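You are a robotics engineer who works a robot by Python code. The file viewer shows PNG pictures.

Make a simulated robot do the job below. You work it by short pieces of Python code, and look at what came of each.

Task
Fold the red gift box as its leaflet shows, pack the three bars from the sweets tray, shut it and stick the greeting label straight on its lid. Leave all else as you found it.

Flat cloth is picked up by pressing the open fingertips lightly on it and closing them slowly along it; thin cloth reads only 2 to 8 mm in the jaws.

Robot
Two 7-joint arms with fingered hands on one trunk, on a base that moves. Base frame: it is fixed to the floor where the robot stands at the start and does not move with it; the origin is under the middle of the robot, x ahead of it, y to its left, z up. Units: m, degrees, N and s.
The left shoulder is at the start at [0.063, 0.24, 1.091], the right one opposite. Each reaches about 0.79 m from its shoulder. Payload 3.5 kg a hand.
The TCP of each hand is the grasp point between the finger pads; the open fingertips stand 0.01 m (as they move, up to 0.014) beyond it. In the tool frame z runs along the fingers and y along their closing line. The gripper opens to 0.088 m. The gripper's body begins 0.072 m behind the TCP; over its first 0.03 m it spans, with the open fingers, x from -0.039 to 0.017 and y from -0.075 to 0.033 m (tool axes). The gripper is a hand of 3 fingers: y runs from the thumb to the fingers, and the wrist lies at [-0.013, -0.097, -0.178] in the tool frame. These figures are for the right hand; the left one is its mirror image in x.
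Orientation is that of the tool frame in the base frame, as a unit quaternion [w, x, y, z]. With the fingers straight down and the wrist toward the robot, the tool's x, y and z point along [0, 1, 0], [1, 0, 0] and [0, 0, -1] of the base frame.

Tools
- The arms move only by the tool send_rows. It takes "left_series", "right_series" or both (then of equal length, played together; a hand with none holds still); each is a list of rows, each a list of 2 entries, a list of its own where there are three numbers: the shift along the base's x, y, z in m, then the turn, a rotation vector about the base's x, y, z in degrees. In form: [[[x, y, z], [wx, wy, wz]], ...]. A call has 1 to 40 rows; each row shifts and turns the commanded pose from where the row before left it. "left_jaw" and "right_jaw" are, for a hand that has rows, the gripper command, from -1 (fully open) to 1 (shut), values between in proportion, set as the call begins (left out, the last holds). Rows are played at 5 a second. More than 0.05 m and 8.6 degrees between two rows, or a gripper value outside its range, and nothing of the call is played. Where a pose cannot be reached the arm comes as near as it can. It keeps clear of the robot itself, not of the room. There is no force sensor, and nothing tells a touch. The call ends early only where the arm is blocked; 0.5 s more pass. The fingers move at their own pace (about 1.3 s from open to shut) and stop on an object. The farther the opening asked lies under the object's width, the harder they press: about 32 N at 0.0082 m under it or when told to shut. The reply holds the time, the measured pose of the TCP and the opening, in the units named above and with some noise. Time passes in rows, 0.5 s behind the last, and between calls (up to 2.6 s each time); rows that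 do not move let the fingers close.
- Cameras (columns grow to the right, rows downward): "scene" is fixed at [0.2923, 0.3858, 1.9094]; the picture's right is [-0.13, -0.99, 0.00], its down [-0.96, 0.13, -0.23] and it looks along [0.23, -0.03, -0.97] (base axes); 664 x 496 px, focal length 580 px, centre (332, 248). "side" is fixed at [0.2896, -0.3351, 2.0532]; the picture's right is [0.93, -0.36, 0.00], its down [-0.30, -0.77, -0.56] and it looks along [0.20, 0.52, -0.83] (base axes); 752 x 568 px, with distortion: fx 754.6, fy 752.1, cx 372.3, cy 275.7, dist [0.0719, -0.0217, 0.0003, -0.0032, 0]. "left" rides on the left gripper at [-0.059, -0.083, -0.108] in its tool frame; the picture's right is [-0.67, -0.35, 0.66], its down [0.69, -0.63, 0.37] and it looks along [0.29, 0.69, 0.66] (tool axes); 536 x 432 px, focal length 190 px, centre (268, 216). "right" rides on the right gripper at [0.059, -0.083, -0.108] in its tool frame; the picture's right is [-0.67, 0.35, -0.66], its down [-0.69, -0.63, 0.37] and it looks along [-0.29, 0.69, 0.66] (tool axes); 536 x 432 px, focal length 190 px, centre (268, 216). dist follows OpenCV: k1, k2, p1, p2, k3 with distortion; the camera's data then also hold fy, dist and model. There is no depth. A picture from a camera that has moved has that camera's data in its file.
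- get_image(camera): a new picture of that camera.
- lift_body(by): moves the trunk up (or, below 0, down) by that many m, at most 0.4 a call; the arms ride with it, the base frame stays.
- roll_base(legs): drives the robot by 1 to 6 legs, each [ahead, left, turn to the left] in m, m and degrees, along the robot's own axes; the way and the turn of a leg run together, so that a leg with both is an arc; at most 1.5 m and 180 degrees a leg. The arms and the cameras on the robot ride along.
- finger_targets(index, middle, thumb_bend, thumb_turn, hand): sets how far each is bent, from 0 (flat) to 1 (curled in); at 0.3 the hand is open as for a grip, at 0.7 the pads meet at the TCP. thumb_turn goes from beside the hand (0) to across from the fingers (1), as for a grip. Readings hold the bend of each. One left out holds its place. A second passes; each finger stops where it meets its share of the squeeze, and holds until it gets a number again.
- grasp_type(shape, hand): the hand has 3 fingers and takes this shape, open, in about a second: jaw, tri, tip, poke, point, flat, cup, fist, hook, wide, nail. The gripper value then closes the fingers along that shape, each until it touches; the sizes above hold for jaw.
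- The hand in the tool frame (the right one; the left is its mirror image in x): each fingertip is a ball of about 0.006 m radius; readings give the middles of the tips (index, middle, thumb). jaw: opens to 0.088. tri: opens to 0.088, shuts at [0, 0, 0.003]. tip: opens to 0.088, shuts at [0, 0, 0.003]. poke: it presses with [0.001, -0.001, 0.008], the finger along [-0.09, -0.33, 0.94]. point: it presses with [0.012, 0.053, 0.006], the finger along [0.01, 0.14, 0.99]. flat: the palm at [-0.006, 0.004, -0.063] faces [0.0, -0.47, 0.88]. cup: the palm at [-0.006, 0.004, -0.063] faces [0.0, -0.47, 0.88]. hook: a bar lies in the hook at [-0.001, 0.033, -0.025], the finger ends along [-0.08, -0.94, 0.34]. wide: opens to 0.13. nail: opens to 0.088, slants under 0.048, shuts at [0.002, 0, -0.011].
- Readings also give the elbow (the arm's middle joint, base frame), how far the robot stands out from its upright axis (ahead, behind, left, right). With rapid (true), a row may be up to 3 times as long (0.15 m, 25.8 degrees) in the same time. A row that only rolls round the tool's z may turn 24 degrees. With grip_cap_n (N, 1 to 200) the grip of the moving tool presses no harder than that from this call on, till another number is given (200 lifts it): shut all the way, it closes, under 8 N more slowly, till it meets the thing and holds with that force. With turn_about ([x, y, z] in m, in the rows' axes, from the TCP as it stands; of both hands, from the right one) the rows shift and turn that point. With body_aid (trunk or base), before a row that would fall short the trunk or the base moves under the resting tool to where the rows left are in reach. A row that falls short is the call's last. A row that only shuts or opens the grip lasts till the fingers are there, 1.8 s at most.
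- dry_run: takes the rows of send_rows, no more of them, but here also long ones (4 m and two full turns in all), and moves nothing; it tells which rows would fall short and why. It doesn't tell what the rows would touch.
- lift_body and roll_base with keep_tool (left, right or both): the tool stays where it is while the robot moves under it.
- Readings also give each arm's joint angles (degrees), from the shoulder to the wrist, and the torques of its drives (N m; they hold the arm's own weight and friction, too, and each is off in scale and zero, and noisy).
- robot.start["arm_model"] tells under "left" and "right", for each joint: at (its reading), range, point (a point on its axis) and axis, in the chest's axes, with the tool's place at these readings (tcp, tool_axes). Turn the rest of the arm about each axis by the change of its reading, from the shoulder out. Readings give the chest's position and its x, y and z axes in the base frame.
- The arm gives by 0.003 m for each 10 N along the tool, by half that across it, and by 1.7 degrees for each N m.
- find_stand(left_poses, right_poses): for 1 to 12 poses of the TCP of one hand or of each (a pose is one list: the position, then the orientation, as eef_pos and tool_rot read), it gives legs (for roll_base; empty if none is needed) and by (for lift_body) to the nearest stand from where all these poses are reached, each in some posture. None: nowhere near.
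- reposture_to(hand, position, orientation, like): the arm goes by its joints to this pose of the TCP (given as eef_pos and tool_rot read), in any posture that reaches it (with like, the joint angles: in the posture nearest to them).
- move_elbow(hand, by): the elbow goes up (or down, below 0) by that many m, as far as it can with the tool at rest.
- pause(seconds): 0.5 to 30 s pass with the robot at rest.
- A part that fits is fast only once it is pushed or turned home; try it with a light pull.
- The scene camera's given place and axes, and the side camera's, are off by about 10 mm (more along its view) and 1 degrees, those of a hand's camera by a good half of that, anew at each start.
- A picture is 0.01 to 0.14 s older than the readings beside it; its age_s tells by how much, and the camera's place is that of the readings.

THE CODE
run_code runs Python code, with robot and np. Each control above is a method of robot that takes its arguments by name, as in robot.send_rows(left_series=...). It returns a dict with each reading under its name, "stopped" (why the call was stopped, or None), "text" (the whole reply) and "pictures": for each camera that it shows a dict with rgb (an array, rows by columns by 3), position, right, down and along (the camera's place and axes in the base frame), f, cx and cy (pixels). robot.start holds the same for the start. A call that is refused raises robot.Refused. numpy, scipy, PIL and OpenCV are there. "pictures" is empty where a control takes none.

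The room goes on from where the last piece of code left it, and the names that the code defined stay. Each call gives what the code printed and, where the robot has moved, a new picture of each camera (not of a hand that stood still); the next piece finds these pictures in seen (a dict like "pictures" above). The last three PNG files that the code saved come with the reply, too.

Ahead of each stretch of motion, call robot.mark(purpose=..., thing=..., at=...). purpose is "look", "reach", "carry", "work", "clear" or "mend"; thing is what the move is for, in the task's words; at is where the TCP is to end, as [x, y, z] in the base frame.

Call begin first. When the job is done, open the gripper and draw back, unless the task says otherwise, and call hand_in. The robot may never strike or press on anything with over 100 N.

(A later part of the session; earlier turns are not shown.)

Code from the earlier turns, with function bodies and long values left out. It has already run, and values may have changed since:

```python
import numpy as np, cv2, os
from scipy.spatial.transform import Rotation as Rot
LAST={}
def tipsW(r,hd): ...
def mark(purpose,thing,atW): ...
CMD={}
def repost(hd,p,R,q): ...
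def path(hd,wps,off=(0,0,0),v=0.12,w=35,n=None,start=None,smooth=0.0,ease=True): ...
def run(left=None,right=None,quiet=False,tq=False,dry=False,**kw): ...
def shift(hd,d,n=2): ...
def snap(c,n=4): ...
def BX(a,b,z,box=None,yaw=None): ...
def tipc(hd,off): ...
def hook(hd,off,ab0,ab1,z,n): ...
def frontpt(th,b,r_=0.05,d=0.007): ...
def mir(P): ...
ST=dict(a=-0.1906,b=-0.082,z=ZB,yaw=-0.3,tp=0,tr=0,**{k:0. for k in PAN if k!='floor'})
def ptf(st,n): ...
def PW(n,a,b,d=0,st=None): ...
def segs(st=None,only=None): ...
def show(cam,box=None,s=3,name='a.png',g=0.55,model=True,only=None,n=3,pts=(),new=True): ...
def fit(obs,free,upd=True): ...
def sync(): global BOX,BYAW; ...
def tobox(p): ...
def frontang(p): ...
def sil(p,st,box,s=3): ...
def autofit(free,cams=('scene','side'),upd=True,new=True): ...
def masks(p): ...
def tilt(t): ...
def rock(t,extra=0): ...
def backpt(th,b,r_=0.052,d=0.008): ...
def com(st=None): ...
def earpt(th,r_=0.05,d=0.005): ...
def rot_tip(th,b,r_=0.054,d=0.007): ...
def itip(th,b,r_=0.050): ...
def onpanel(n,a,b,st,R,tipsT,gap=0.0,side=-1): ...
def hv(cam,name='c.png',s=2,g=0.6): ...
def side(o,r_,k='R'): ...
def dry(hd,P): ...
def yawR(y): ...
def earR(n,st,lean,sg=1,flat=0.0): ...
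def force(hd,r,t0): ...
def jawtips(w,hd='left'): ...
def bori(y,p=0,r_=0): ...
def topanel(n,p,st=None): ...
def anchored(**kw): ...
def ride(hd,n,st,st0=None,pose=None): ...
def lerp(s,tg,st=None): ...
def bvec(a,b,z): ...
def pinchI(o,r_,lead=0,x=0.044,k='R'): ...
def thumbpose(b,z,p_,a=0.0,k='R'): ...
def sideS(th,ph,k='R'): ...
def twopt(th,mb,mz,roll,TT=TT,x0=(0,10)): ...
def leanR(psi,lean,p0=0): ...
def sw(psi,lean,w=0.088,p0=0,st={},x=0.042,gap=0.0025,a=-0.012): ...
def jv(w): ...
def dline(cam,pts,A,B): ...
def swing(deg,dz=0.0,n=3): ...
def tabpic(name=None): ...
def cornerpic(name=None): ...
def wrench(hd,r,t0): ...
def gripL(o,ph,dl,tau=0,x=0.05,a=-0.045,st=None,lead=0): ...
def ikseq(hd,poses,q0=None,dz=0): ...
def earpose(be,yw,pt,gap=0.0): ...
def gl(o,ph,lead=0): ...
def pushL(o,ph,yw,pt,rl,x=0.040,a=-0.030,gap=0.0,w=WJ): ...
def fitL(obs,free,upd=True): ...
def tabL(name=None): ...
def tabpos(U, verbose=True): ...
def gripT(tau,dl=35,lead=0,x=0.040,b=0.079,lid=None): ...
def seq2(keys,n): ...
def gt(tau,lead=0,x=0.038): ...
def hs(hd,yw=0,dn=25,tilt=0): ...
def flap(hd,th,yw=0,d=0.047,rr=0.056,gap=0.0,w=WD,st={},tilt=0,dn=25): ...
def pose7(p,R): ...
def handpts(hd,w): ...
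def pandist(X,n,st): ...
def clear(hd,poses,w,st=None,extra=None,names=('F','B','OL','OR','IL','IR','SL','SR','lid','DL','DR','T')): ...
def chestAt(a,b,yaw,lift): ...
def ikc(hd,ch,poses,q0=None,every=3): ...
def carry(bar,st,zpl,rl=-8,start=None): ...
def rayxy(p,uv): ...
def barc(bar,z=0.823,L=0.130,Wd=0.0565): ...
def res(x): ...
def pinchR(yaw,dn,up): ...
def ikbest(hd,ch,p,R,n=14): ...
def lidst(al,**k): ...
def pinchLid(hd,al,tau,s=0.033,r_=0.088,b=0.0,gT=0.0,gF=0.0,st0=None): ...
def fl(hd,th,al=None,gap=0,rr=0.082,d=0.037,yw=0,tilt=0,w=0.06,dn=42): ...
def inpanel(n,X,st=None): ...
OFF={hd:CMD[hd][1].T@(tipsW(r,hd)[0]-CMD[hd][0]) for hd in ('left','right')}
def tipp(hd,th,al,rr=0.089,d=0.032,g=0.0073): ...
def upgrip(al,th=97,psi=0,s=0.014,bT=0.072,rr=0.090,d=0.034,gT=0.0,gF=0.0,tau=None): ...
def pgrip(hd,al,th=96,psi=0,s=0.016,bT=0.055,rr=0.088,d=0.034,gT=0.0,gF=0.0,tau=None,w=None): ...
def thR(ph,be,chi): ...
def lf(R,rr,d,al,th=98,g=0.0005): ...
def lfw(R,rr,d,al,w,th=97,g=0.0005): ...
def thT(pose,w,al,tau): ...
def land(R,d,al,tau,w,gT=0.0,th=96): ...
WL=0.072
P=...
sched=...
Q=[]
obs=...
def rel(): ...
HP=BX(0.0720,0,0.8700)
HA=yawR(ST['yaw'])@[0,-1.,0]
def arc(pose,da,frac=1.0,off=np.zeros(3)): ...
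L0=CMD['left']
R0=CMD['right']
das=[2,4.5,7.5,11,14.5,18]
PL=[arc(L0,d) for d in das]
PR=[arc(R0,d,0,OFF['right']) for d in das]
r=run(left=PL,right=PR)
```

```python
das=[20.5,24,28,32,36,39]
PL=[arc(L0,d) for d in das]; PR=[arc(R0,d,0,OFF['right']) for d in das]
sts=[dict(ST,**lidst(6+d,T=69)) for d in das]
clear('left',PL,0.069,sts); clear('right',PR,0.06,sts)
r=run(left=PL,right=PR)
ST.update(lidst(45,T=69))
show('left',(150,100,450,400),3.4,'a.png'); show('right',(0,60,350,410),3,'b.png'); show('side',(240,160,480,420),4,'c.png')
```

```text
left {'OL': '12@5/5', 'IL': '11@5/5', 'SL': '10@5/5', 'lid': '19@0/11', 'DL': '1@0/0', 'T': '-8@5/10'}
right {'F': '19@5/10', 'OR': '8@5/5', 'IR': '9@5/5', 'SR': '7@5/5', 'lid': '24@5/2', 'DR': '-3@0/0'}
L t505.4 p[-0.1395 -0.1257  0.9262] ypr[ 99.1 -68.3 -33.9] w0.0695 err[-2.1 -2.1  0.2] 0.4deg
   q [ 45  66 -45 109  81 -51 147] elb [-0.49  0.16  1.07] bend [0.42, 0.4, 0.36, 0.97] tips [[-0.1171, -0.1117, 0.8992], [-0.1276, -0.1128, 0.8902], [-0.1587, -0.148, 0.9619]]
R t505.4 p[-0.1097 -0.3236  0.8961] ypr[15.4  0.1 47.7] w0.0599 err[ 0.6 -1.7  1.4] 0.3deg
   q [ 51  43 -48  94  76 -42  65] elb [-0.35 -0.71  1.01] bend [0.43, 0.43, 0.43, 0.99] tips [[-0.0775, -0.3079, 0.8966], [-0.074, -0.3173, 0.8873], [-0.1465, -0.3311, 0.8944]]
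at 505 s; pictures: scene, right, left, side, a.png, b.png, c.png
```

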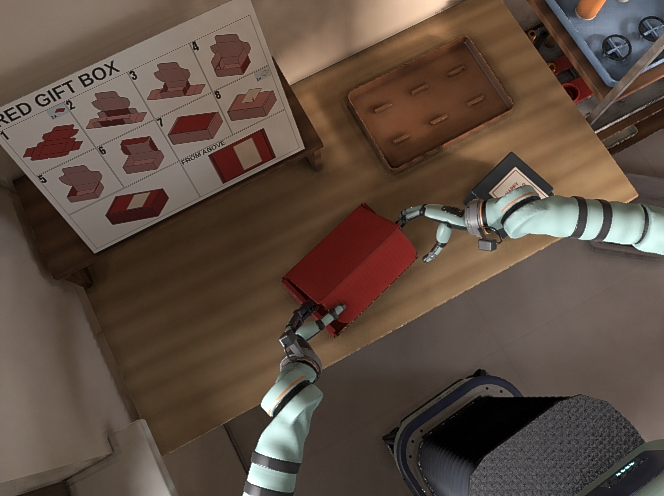

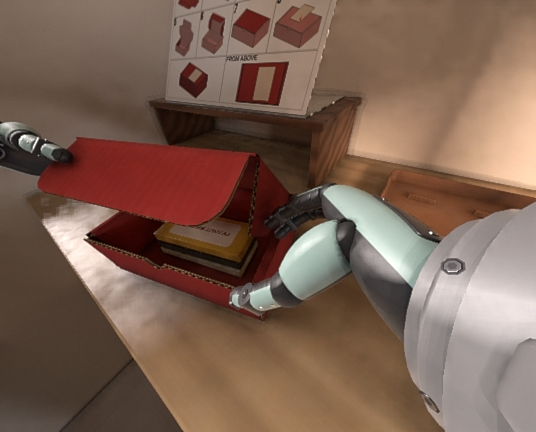

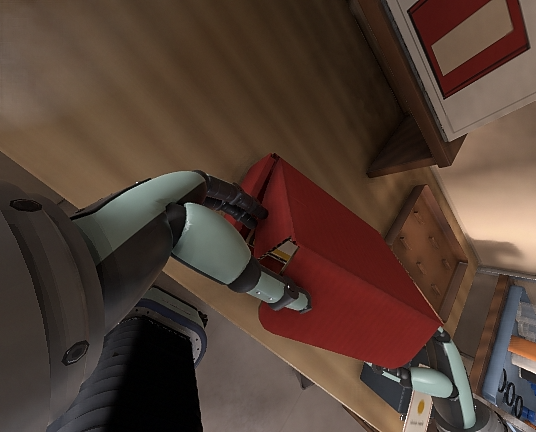

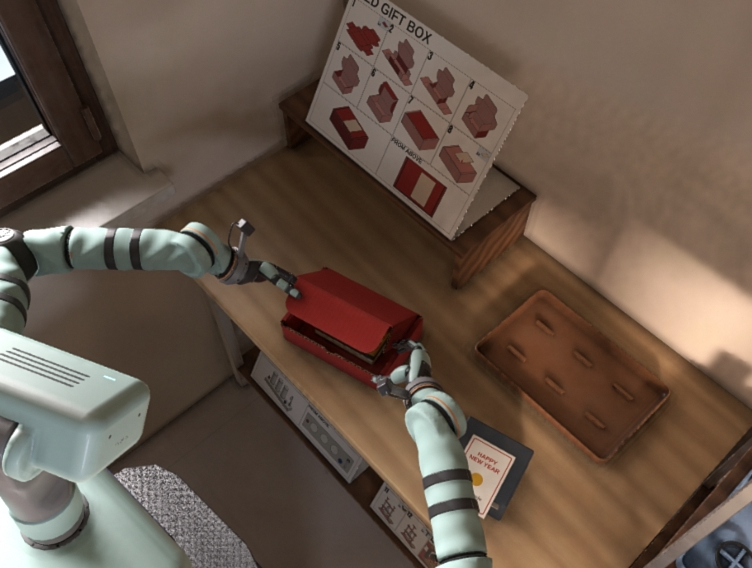

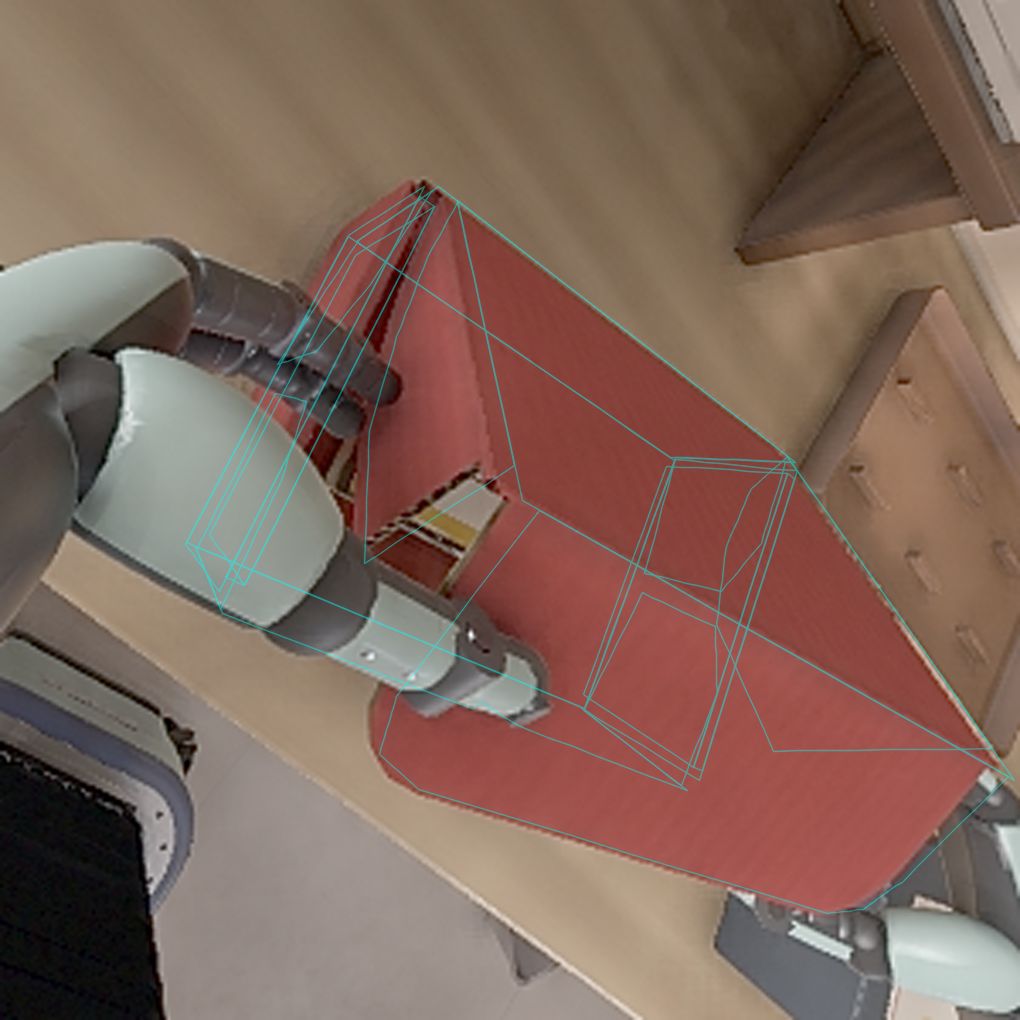

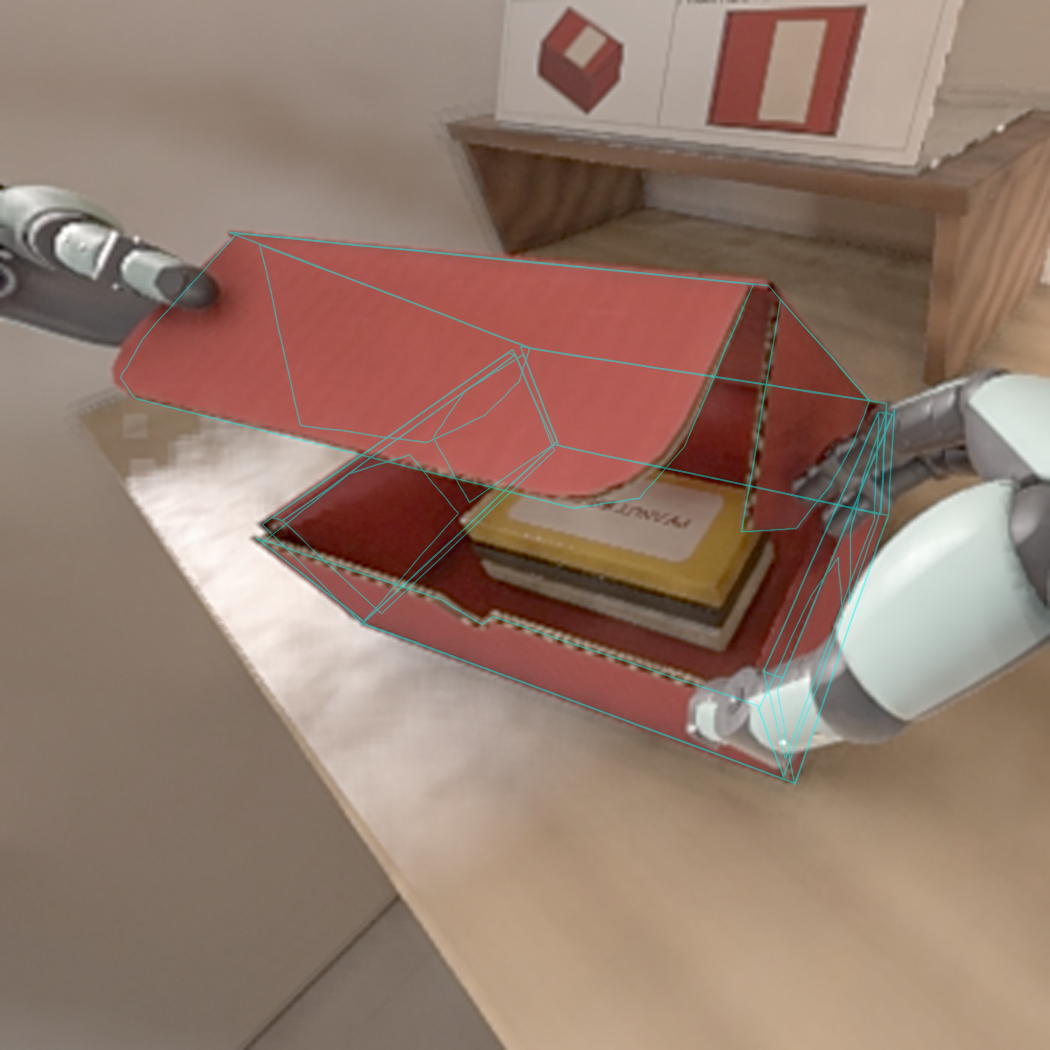

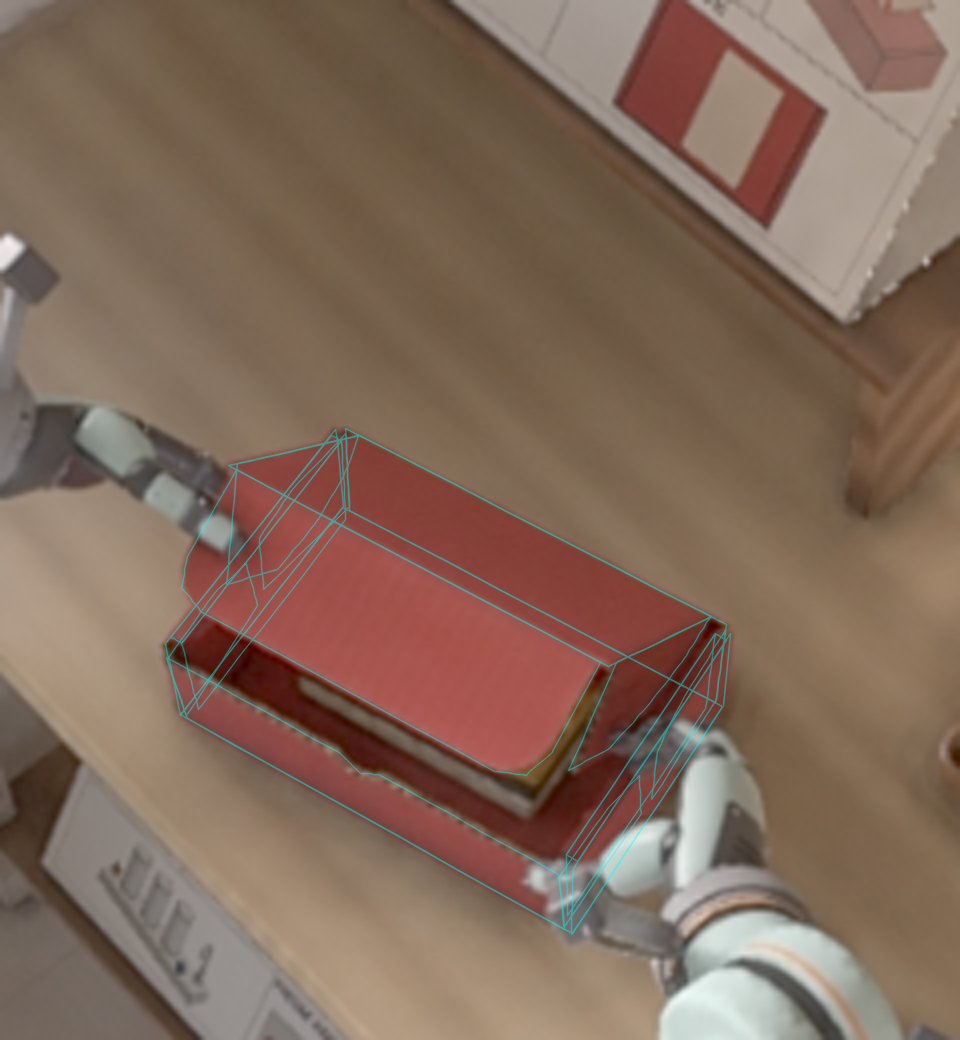

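```python
obs=[('right',(771,283),'lid',0.2735,-0.097),('right',(228,233),'lid',0.2735,0.097),('right',(745,530),'DR',0.246,-0.157),('right',(254,538),'F',-0.137,0.105),('right',(483,624),'F',-0.126,0),('right',(133,395),'T',0.335,0.075),('right',(560,498),'T',0.335,-0.075),('right',(795,782),'floor',-0.0705,-0.110),('right',(888,405),'B',0.1385,-0.105),('side',(610,665),'lid',0.2735,-0.097),('side',(232,463),'lid',0.2735,0.097)]
fitL(obs,['a','b','yaw','lid','DR','T']); rel()
def solveP(al,tau,s,w,be,chi,bT=0.076,gT=0.0,gF=0.0,ph=None):
    st=dict(ST,**lidst(al,T=tau)); t=PW('T',0.2735+s,bT,-0.0075-gT,st); F,Tt=jawtips(w,'left')
    def pose(ph): R=thR(ph,be,chi); return t-R@Tt,R
    def gap(ph): p,R=pose(ph); return (-inpanel('lid',[p+R@f for f in F],st)[:,2]-0.0075).min()
    if ph is None:
        lo,hi=-60,60
        for _ in range(30):
            ph=(lo+hi)/2
            if gap(ph)>gF: lo=ph
            else: hi=ph
    p,R=pose(ph); return (p,R),ph,inpanel('lid',[p+R@f for f in F],st)-[0.1385,0,0],st
Rc=yawR(-ST['yaw'])@CMD['left'][1]; t=-Rc[:,1]; print('now phi,beta',np.degrees(np.arctan2(t[2],-t[0])),np.degrees(np.arcsin(-t[1])))
for args in ((46,70,0.033,0.069,0,55),(50,90,0.035,0.061,0,55),(54,107,0.035,0.053,0,55),(66,107,0.035,0.053,0,55),(71,104,0.033,0.053,0,55)):
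    pz,ph,f,st=solveP(*args); print(args,round(ph,1),np.round(f,4).tolist(),'tip',np.round(tobox(PW('T',0.335,0,0,st)),4)); clear('left',[pz],args[3],st); print('   ',ikseq('left',[pz])[0])
```

```text
{'a': -0.0877, 'b': -0.2062, 'yaw': 15.436, 'lid': 47.379, 'DR': 93.5417, 'T': 67.4441} [-1.4  0.2  0.7 -0.9 -0.1  0.4  1.  -0.7 -0.5 -0.5 -1.6 -1.1  2.6  1.
 -0.1  1.1 -0.7 -0.8 -0.5 -0.2 -1.  -0. ]
left [[0.0735, 0.0331, -0.0066], [0.0745, 0.0464, -0.0102], [0.153, 0.0276, 0.0183]]
right [[0.0816, -0.0451, -0.0065], [0.0743, -0.0505, -0.0168], [0.1313, -0.0979, -0.0137]]
thumb in T [[ 0.0298  0.075  -0.0071]]
now phi,beta 54.0107760466984 18.10160091399344
(46, 70, 0.033, 0.069, 0, 55) 13.0 [[0.0846, 0.0708, -0.0144], [0.0804, 0.0822, -0.0075]] tip [-0.0799 -0.      0.9378]
left {'lid': '-1@0/5', 'DL': '10@0/5', 'T': '-2@0/10'}
    (array([ 60,  63, -52, 104,  85, -63,  97]), np.float64(0.0), 40, array([-0.44,  0.14,  1.1 ]), array([-0.22, -0.05,  1.11]))
(50, 90, 0.035, 0.061, 0, 55) -0.8 [[0.088, 0.0708, -0.0136], [0.0828, 0.0822, -0.0075]] tip [-0.0704  0.      0.9106]
left {'lid': '-2@0/5', 'DL': '10@0/5', 'T': '-2@0/10'}
    (array([ 54,  64, -52, 112,  60, -55, 105]), np.float64(0.0), 31, array([-0.46,  0.15,  1.09]), array([-0.26, -0.06,  1.07]))
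(54, 107, 0.035, 0.053, 0, 55) -11.3 [[0.0888, 0.0708, -0.0129], [0.0829, 0.0822, -0.0075]] tip [-0.0567 -0.      0.8921]
left {'lid': '-2@0/5', 'DL': '10@0/5', 'T': '-2@0/10'}
    (array([ 49,  63, -52, 116,  38, -52, 112]), np.float64(0.0), 28, array([-0.47,  0.15,  1.07]), array([-0.28, -0.06,  1.04]))
(66, 107, 0.035, 0.053, 0, 55) -23.3 [[0.0888, 0.0708, -0.0129], [0.0829, 0.0822, -0.0075]] tip [-0.0583  0.      0.8648]
left {'F': '19@0/10', 'OL': '33@0/11', 'IL': '26@0/10', 'SL': '26@0/10', 'lid': '-1@0/5', 'DL': '10@0/5', 'T': '-2@0/10'}
    (array([ 40,  60, -52, 117,  11, -49, 120]), np.float64(0.0001), 26, array([-0.49,  0.14,  1.03]), array([-0.31, -0.07,  0.99]))
(71, 104, 0.033, 0.053, 0, 55) -26.2 [[0.0894, 0.0708, -0.0132], [0.0837, 0.0822, -0.0075]] tip [-0.0605 -0.      0.8536]
left {'F': '9@0/10', 'OL': '26@0/11', 'IL': '20@0/11', 'SL': '20@0/11', 'lid': '-2@0/5', 'DL': '10@0/5', 'T': '-2@0/10'}
    (array([ 38,  59, -52, 117,   4, -49, 122]), np.float64(0.0), 26, array([-0.5 ,  0.14,  1.02]), array([-0.32, -0.07,  0.98]))
at 505 s; pictures: none, as the robot has not moved
```

```python
al=ST['lid']-2.5; tau=ST['T']
pz,phc,f,st=solveP(al+0.5,tau+1.5,0.034,0.069,0,55,bT=0.072); print(phc,f)
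keys=[(54,18,6,0.030,0.075),(52,29,9,0.030,0.075),(34,29,24,0.031,0.075),(14,24,40,0.032,0.074),(3,11,51,0.033,0.073),(4,1,55,0.034,0.072),(phc,0,55,0.034,0.072)]
K=np.array(keys); u=np.r_[0,np.cumsum([np.degrees(Rot.from_matrix(thR(*K[i+1,:3])@thR(*K[i,:3]).T).magnitude()) for i in range(len(K)-1)])]
Tt=jawtips(0.069,'left')[1]
err0=(CMD['left'][0]+CMD['left'][1]@Tt)-PW('T',0.2735+0.030,0.075,-0.0075); print('err0',np.round(err0,4),u[-1])
N=int(np.ceil(u[-1]/6.5)); PL=[]
for t in np.linspace(0,u[-1],N+1)[1:]:
    k=[np.interp(t,u,K[:,j]) for j in range(5)]; f_=t/u[-1]
    p,R=solveP(al+0.5*f_,tau+1.5*f_,k[3],0.069,k[1],k[2],bT=k[4],ph=k[0])[0]; PL.append((p+err0*(1-f_),R))
clear('left',PL[1:-2],0.069,dict(ST,DL=88))
for x in ikseq('left',PL)[::3]: print('  ',x)
PR=path('right',[(CMD['right'][0]+yawR(ST['yaw'])@[-0.004,-0.035,0.012],None)],n=5,ease=False)
mark('work','lid of the box',PL[-1][0])
r=run(left=PL,right=PR)
ST.update(lidst(al+0.5,T=tau+1.5,DL=88,DR=88))
show('left',(130,80,500,420),2.8,'a.png'); show('right',(0,60,350,410),3,'b.png'); show('side',(240,160,480,420),4,'c.png')
```

```text
13.112176023423672 [[ 0.08580001  0.06675709 -0.01434611]
 [ 0.08160325  0.07822522 -0.0075    ]]
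err0 [ 0.0036  0.0054 -0.0053] 86.46008147684702
left {'OL': '20@0/5', 'IL': '23@0/5', 'SL': '19@0/5', 'lid': '4@7/5', 'DL': '4@4/0', 'T': '-8@1/10'}
   (array([ 48,  66, -47, 110,  78, -58, 154]), np.float64(0.0), 18, array([-0.48,  0.16,  1.08]), array([-0.26, -0.03,  1.06]))
   (array([ 52,  66, -50, 113,  71, -66, 154]), np.float64(0.0), 18, array([-0.47,  0.15,  1.09]), array([-0.26, -0.05,  1.08]))
   (array([ 54,  66, -51, 115,  62, -67, 144]), np.float64(0.0), 27, array([-0.46,  0.15,  1.09]), array([-0.27, -0.06,  1.09]))
   (array([ 57,  66, -54, 115,  59, -63, 128]), np.float64(0.0), 29, array([-0.46,  0.15,  1.1 ]), array([-0.26, -0.06,  1.09]))
   (array([ 64,  66, -58, 108,  75, -56, 103]), np.float64(0.0), 36, array([-0.44,  0.14,  1.12]), array([-0.23, -0.05,  1.1 ]))
L t508.7 p[-0.1234 -0.1429  0.9497] ypr[ 24.5 -16.2 -34.1] w0.0716 err[ 0.9 -1.8 -0.5] 0.3deg
   q [ 66  65 -58 104  85 -59  99] elb [-0.43  0.14  1.12] bend [0.37, 0.38, 0.37, 0.98] tips [[-0.0826, -0.1377, 0.9403], [-0.087, -0.127, 0.9326], [-0.1643, -0.1556, 0.9571]]
R t508.7 p[-0.1041 -0.3587  0.908 ] ypr[15.6  0.  47.6] w0.0598 err[ 0.7 -2.   1.3] 0.4deg
   q [ 50  49 -46  96  84 -41  59] elb [-0.36 -0.73  1.02] bend [0.43, 0.43, 0.43, 0.99] tips [[-0.0719, -0.3429, 0.9085], [-0.0684, -0.3523, 0.8992], [-0.1409, -0.3663, 0.9063]]
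at 509 s; pictures: scene, right, left, side, a.png, b.png, c.png
```

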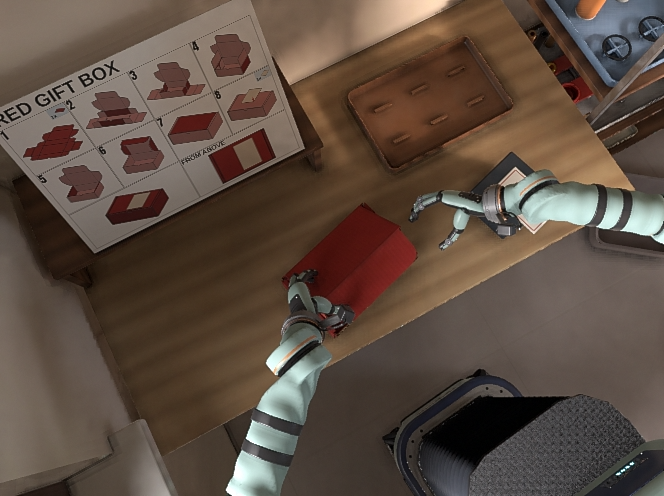

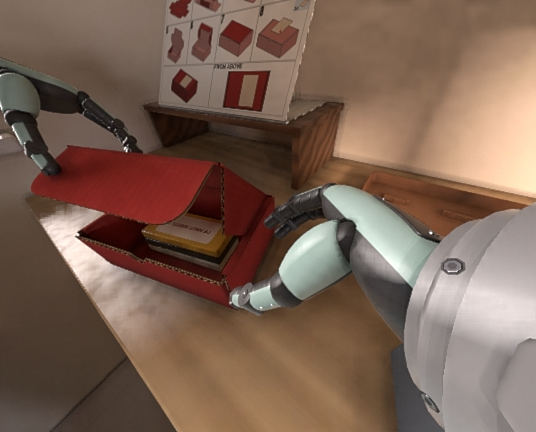

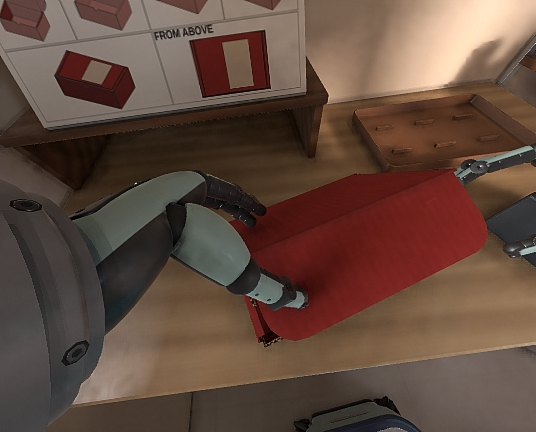

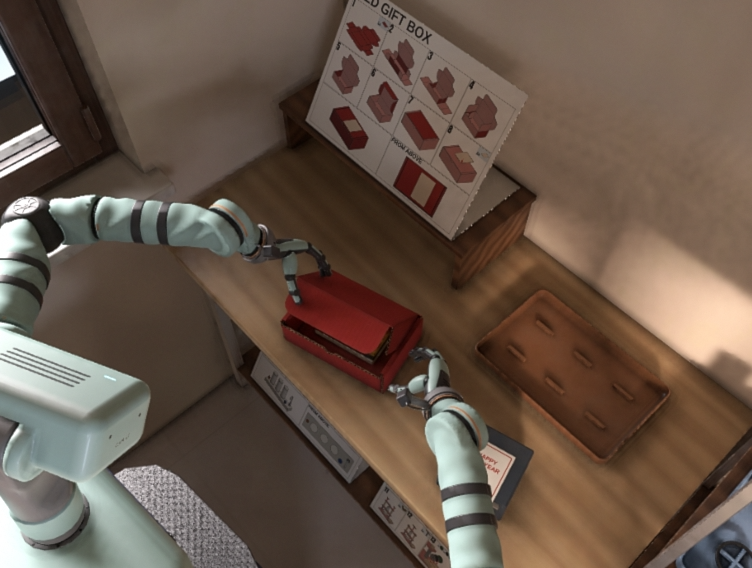

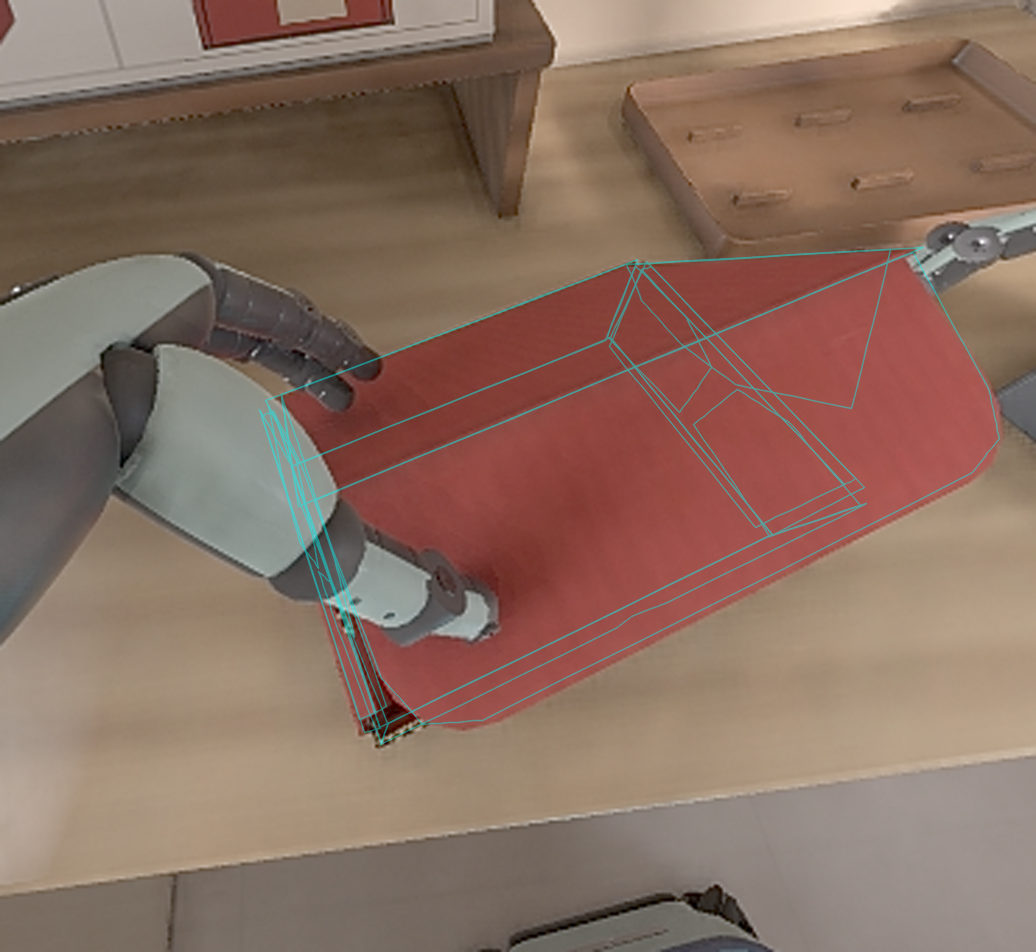

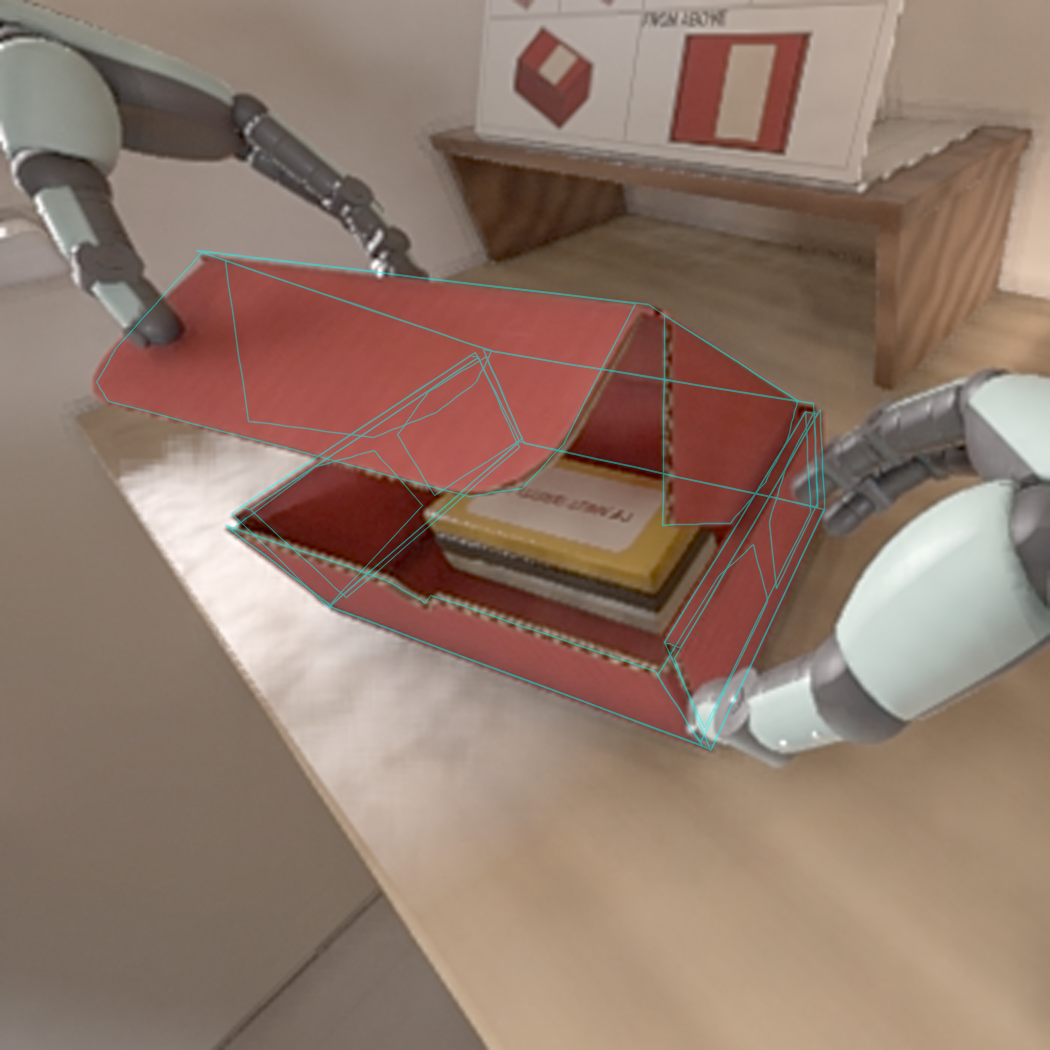

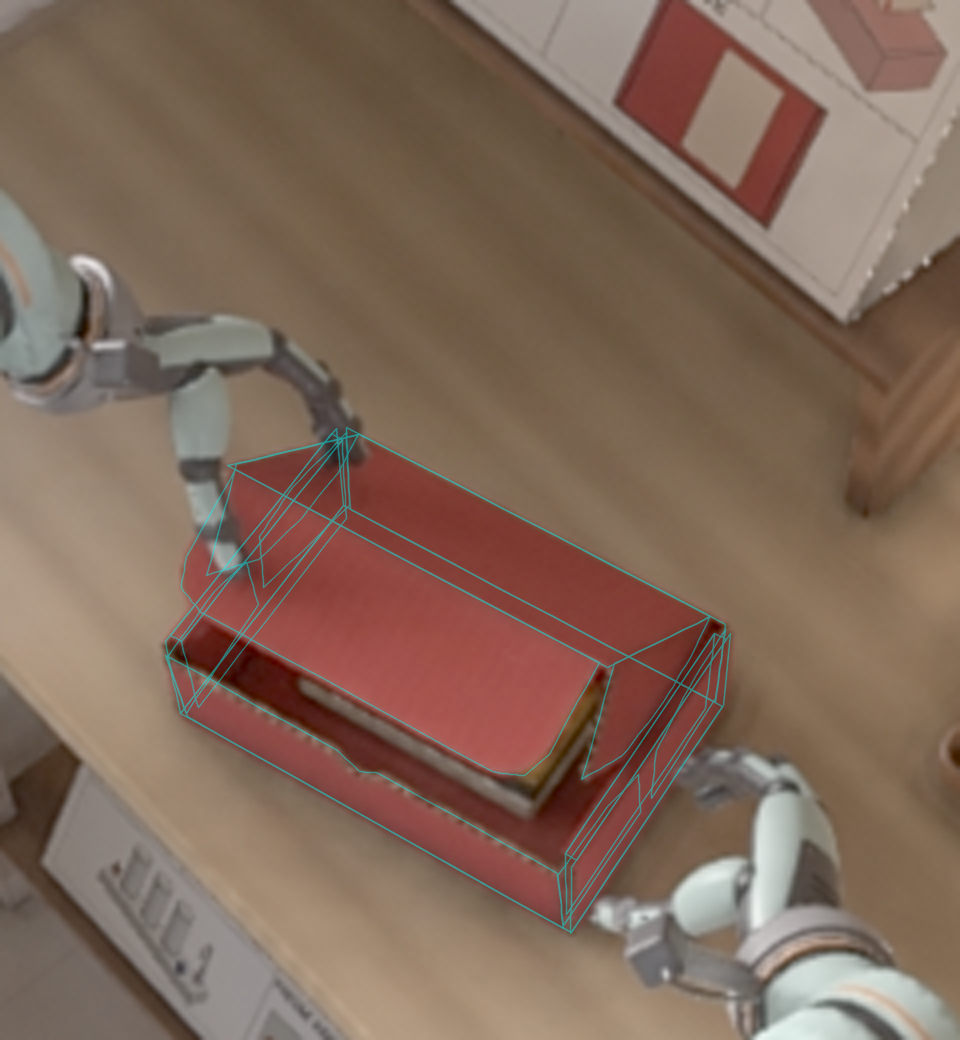

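```python
def relC():
    r=LAST['r']; tp=tipsW(r,'left')
    print('fingers in lid',np.round(inpanel('lid',tp[:2])-[0.1385,0,0],4).tolist(),'thumb in T',np.round(inpanel('T',tp[2])-[0.2735,0,0],4))
relC()
s1=solveP(50,89,0.036,0.062,0,55,bT=0.072); s2=solveP(54,108,0.036,0.053,0,55,bT=0.072)
print(s1[1:3],s2[1:3])
mark('work','tuck of the lid',s2[0][0])
r=run(left=path('left',[s1[0]],n=4,ease=False),left_jaw=jv(0.062),quiet=True)
r=run(left=path('left',[s2[0]],n=4,ease=False),left_jaw=jv(0.053))
ST.update(lidst(54,T=108)); relC()
show('left',(130,80,500,420),2.8,'a.png'); show('right',(0,100,300,350),4,'b.png'); show('side',(240,200,480,420),4,'c.png')
```

```text
fingers in lid [[0.0839, 0.0647, -0.0147], [0.0794, 0.0762, -0.0082]] thumb in T [[ 0.0371  0.0691 -0.0072]]
(-0.9502841904759407, array([[ 0.0880424 ,  0.06675709, -0.01356494],
       [ 0.08277946,  0.07822522, -0.0075    ]])) (-12.35703270882368, array([[ 0.08873553,  0.06675709, -0.01283588],
       [ 0.08273466,  0.07822522, -0.0075    ]]))
L t511.4 p[-0.1311 -0.1453  0.9282] ypr[  7.   14.7 -34.2] w0.0545 err[-1.6 -2.8  2.1] 0.3deg
   q [ 49  63 -53 116  37 -53 113] elb [-0.47  0.15  1.07] bend [0.48, 0.46, 0.44, 0.98] tips [[-0.1019, -0.1435, 0.9336], [-0.1006, -0.1315, 0.927], [-0.1626, -0.1578, 0.9204]]
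fingers in lid [[0.0931, 0.0643, -0.0098], [0.0856, 0.0755, -0.0072]] thumb in T [[ 0.0354  0.0666 -0.0123]]
at 511 s; pictures: scene, left, side, a.png, b.png, c.png
```

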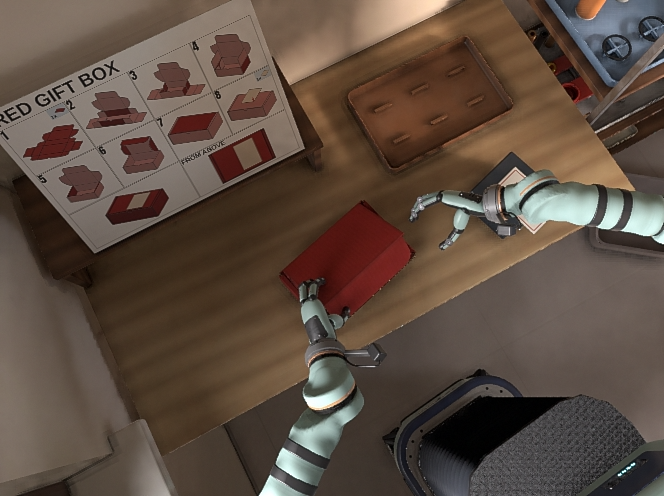

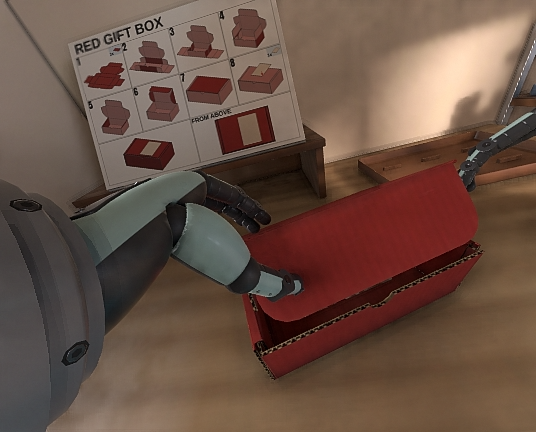

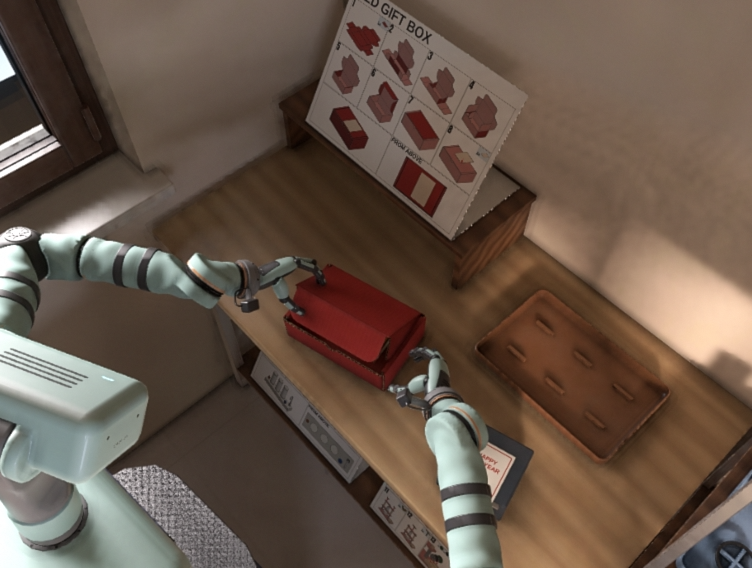

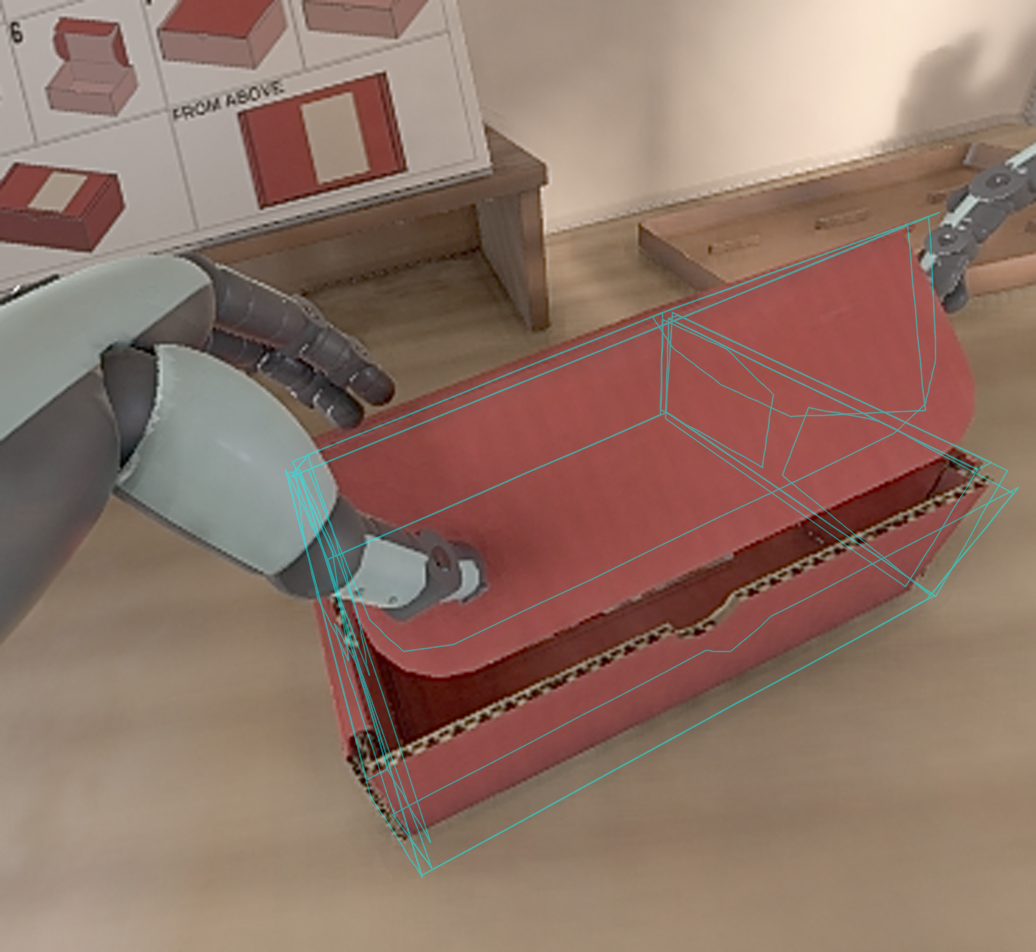

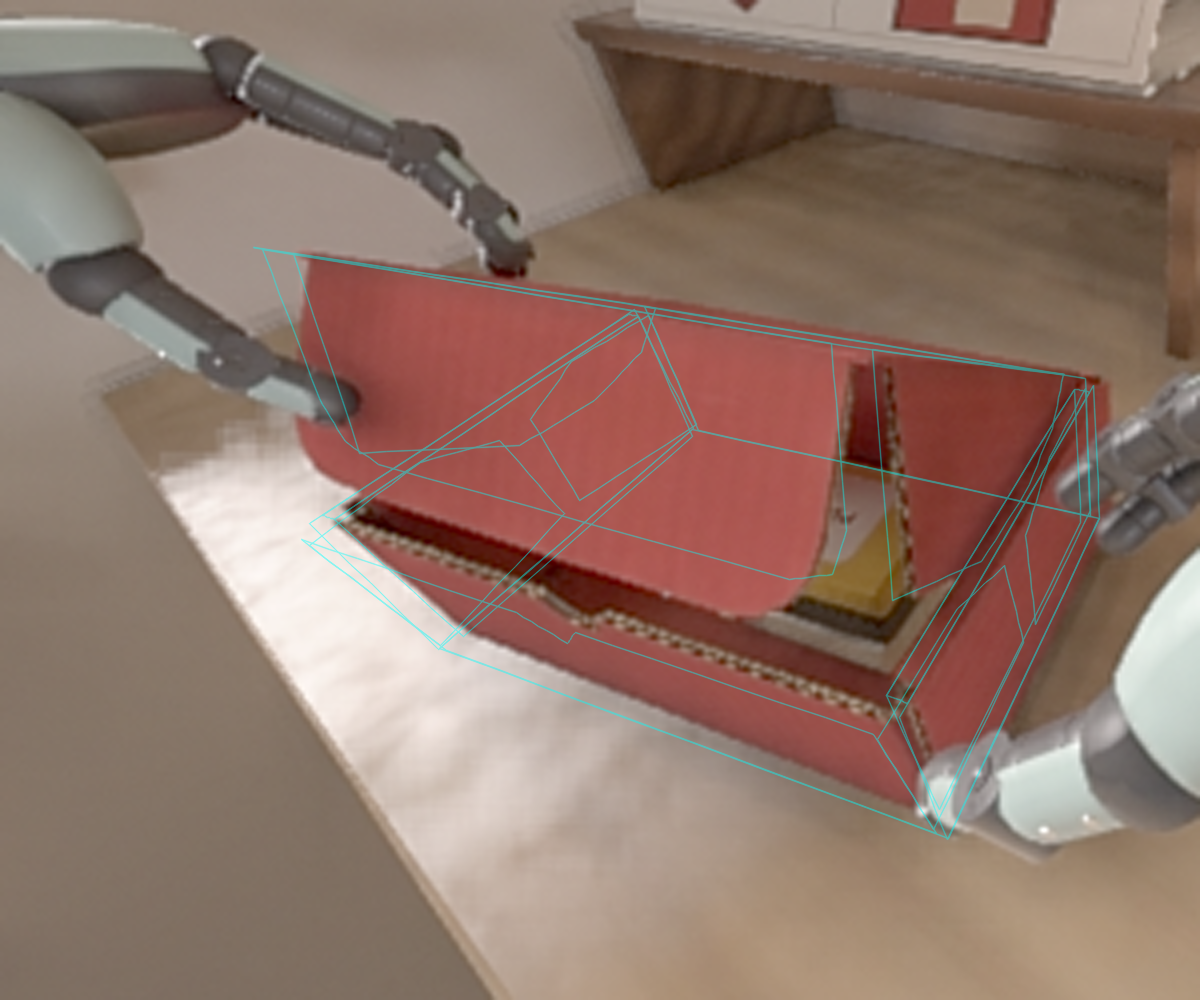

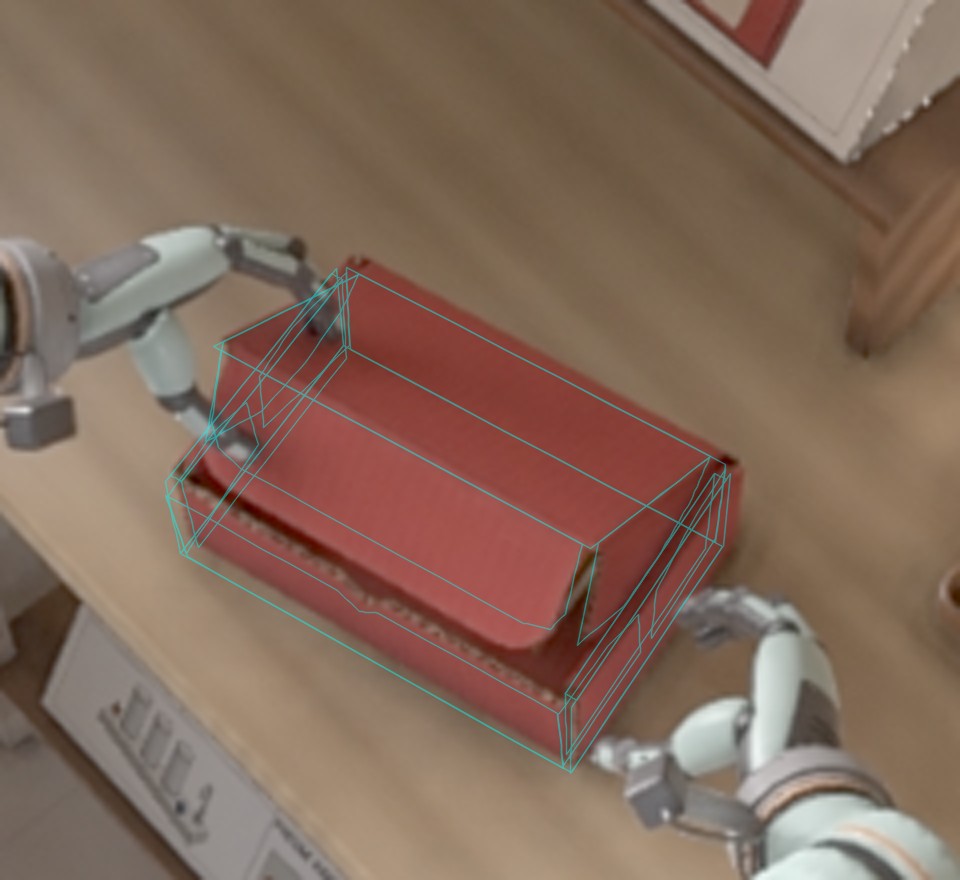

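```python
obs=[('right',(874,356),'lid',0.2735,-0.097),('right',(299,252),'lid',0.2735,0.097),('right',(912,596),'DR',0.246,-0.157),('right',(333,522),'F',-0.137,0.105),('right',(590,623),'F',-0.126,0),('right',(885,715),'F',-0.137,-0.105),('right',(1103,380),'B',0.1385,-0.105),('right',(730,616),'T',0.335,-0.072),('right',(345,487),'T',0.335,0.072),('right',(463,634),'floor',-0.0705,0.110),
('left',(362,775),'F',-0.137,0.105),('left',(990,479),'F',-0.137,-0.105),('left',(700,632),'F',-0.126,0),('left',(405,838),'floor',-0.0705,0.110),('left',(908,224),'lid',0.2735,-0.097),('left',(475,672),'T',0.335,0.068),('left',(948,452),'T',0.335,-0.072),
('side',(596,549),'lid',0.2735,-0.097),('side',(740,463),'B',0.1385,-0.105),('side',(355,257),'B',0.1385,0.105)]
fitL(obs,['a','b','yaw','lid','DR','T','F','B']); relC()
def tuckinfo(st=None):
    st=st or ST; h=PW('lid',0.1385,0,0,st); tip=PW('T',0.335,0,-0.0025,st); ft=PW('F',-0.137,0,0,st)
    print('alpha',round(st['lid']+st['B']-90,1),'tau',round(st['T'],1),'tip',np.round(tobox(tip),4),'rad',round(np.linalg.norm(tip-h),4),'Ftop',np.round(tobox(ft),4),'rad',round(np.linalg.norm(ft-h),4))
tuckinfo()
show('left',(130,80,500,420),2.8,'a.png',new=False); show('right',(0,100,300,350),4,'b.png',new=False)
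```

```text
{'a': -0.079, 'b': -0.2039, 'yaw': 14.0373, 'lid': 60.7604, 'DR': 86.916, 'T': 84.5847, 'F': 84.1592, 'B': 86.2527} [-3.1  0.8  0.3  0.2  0.1 -0.5 -0.3 -1.6 -1.1 -0.9 -1.6 -0.9 -1.7 -3.2
 -0.7 -1.9 -2.8 -2.4 -0.8 -2.5  4.  -1.1  0.5 -0.1  1.  -0.7 -0.8  0.8
  2.1  2.1  4.7 -2.5 -2.5  1.5 -0.7 -0.6 -0.7 -2.5  2.2 -1.9]
fingers in lid [[0.1026, 0.0642, -0.0082], [0.0955, 0.0754, -0.005]] thumb in T [[ 0.0379  0.065  -0.0092]]
alpha 57.0 tau 84.6 tip [-0.0794 -0.      0.8977] rad 0.1557 Ftop [-0.0764 -0.      0.8691] rad 0.1504
at 511 s; pictures: a.png, b.png
```

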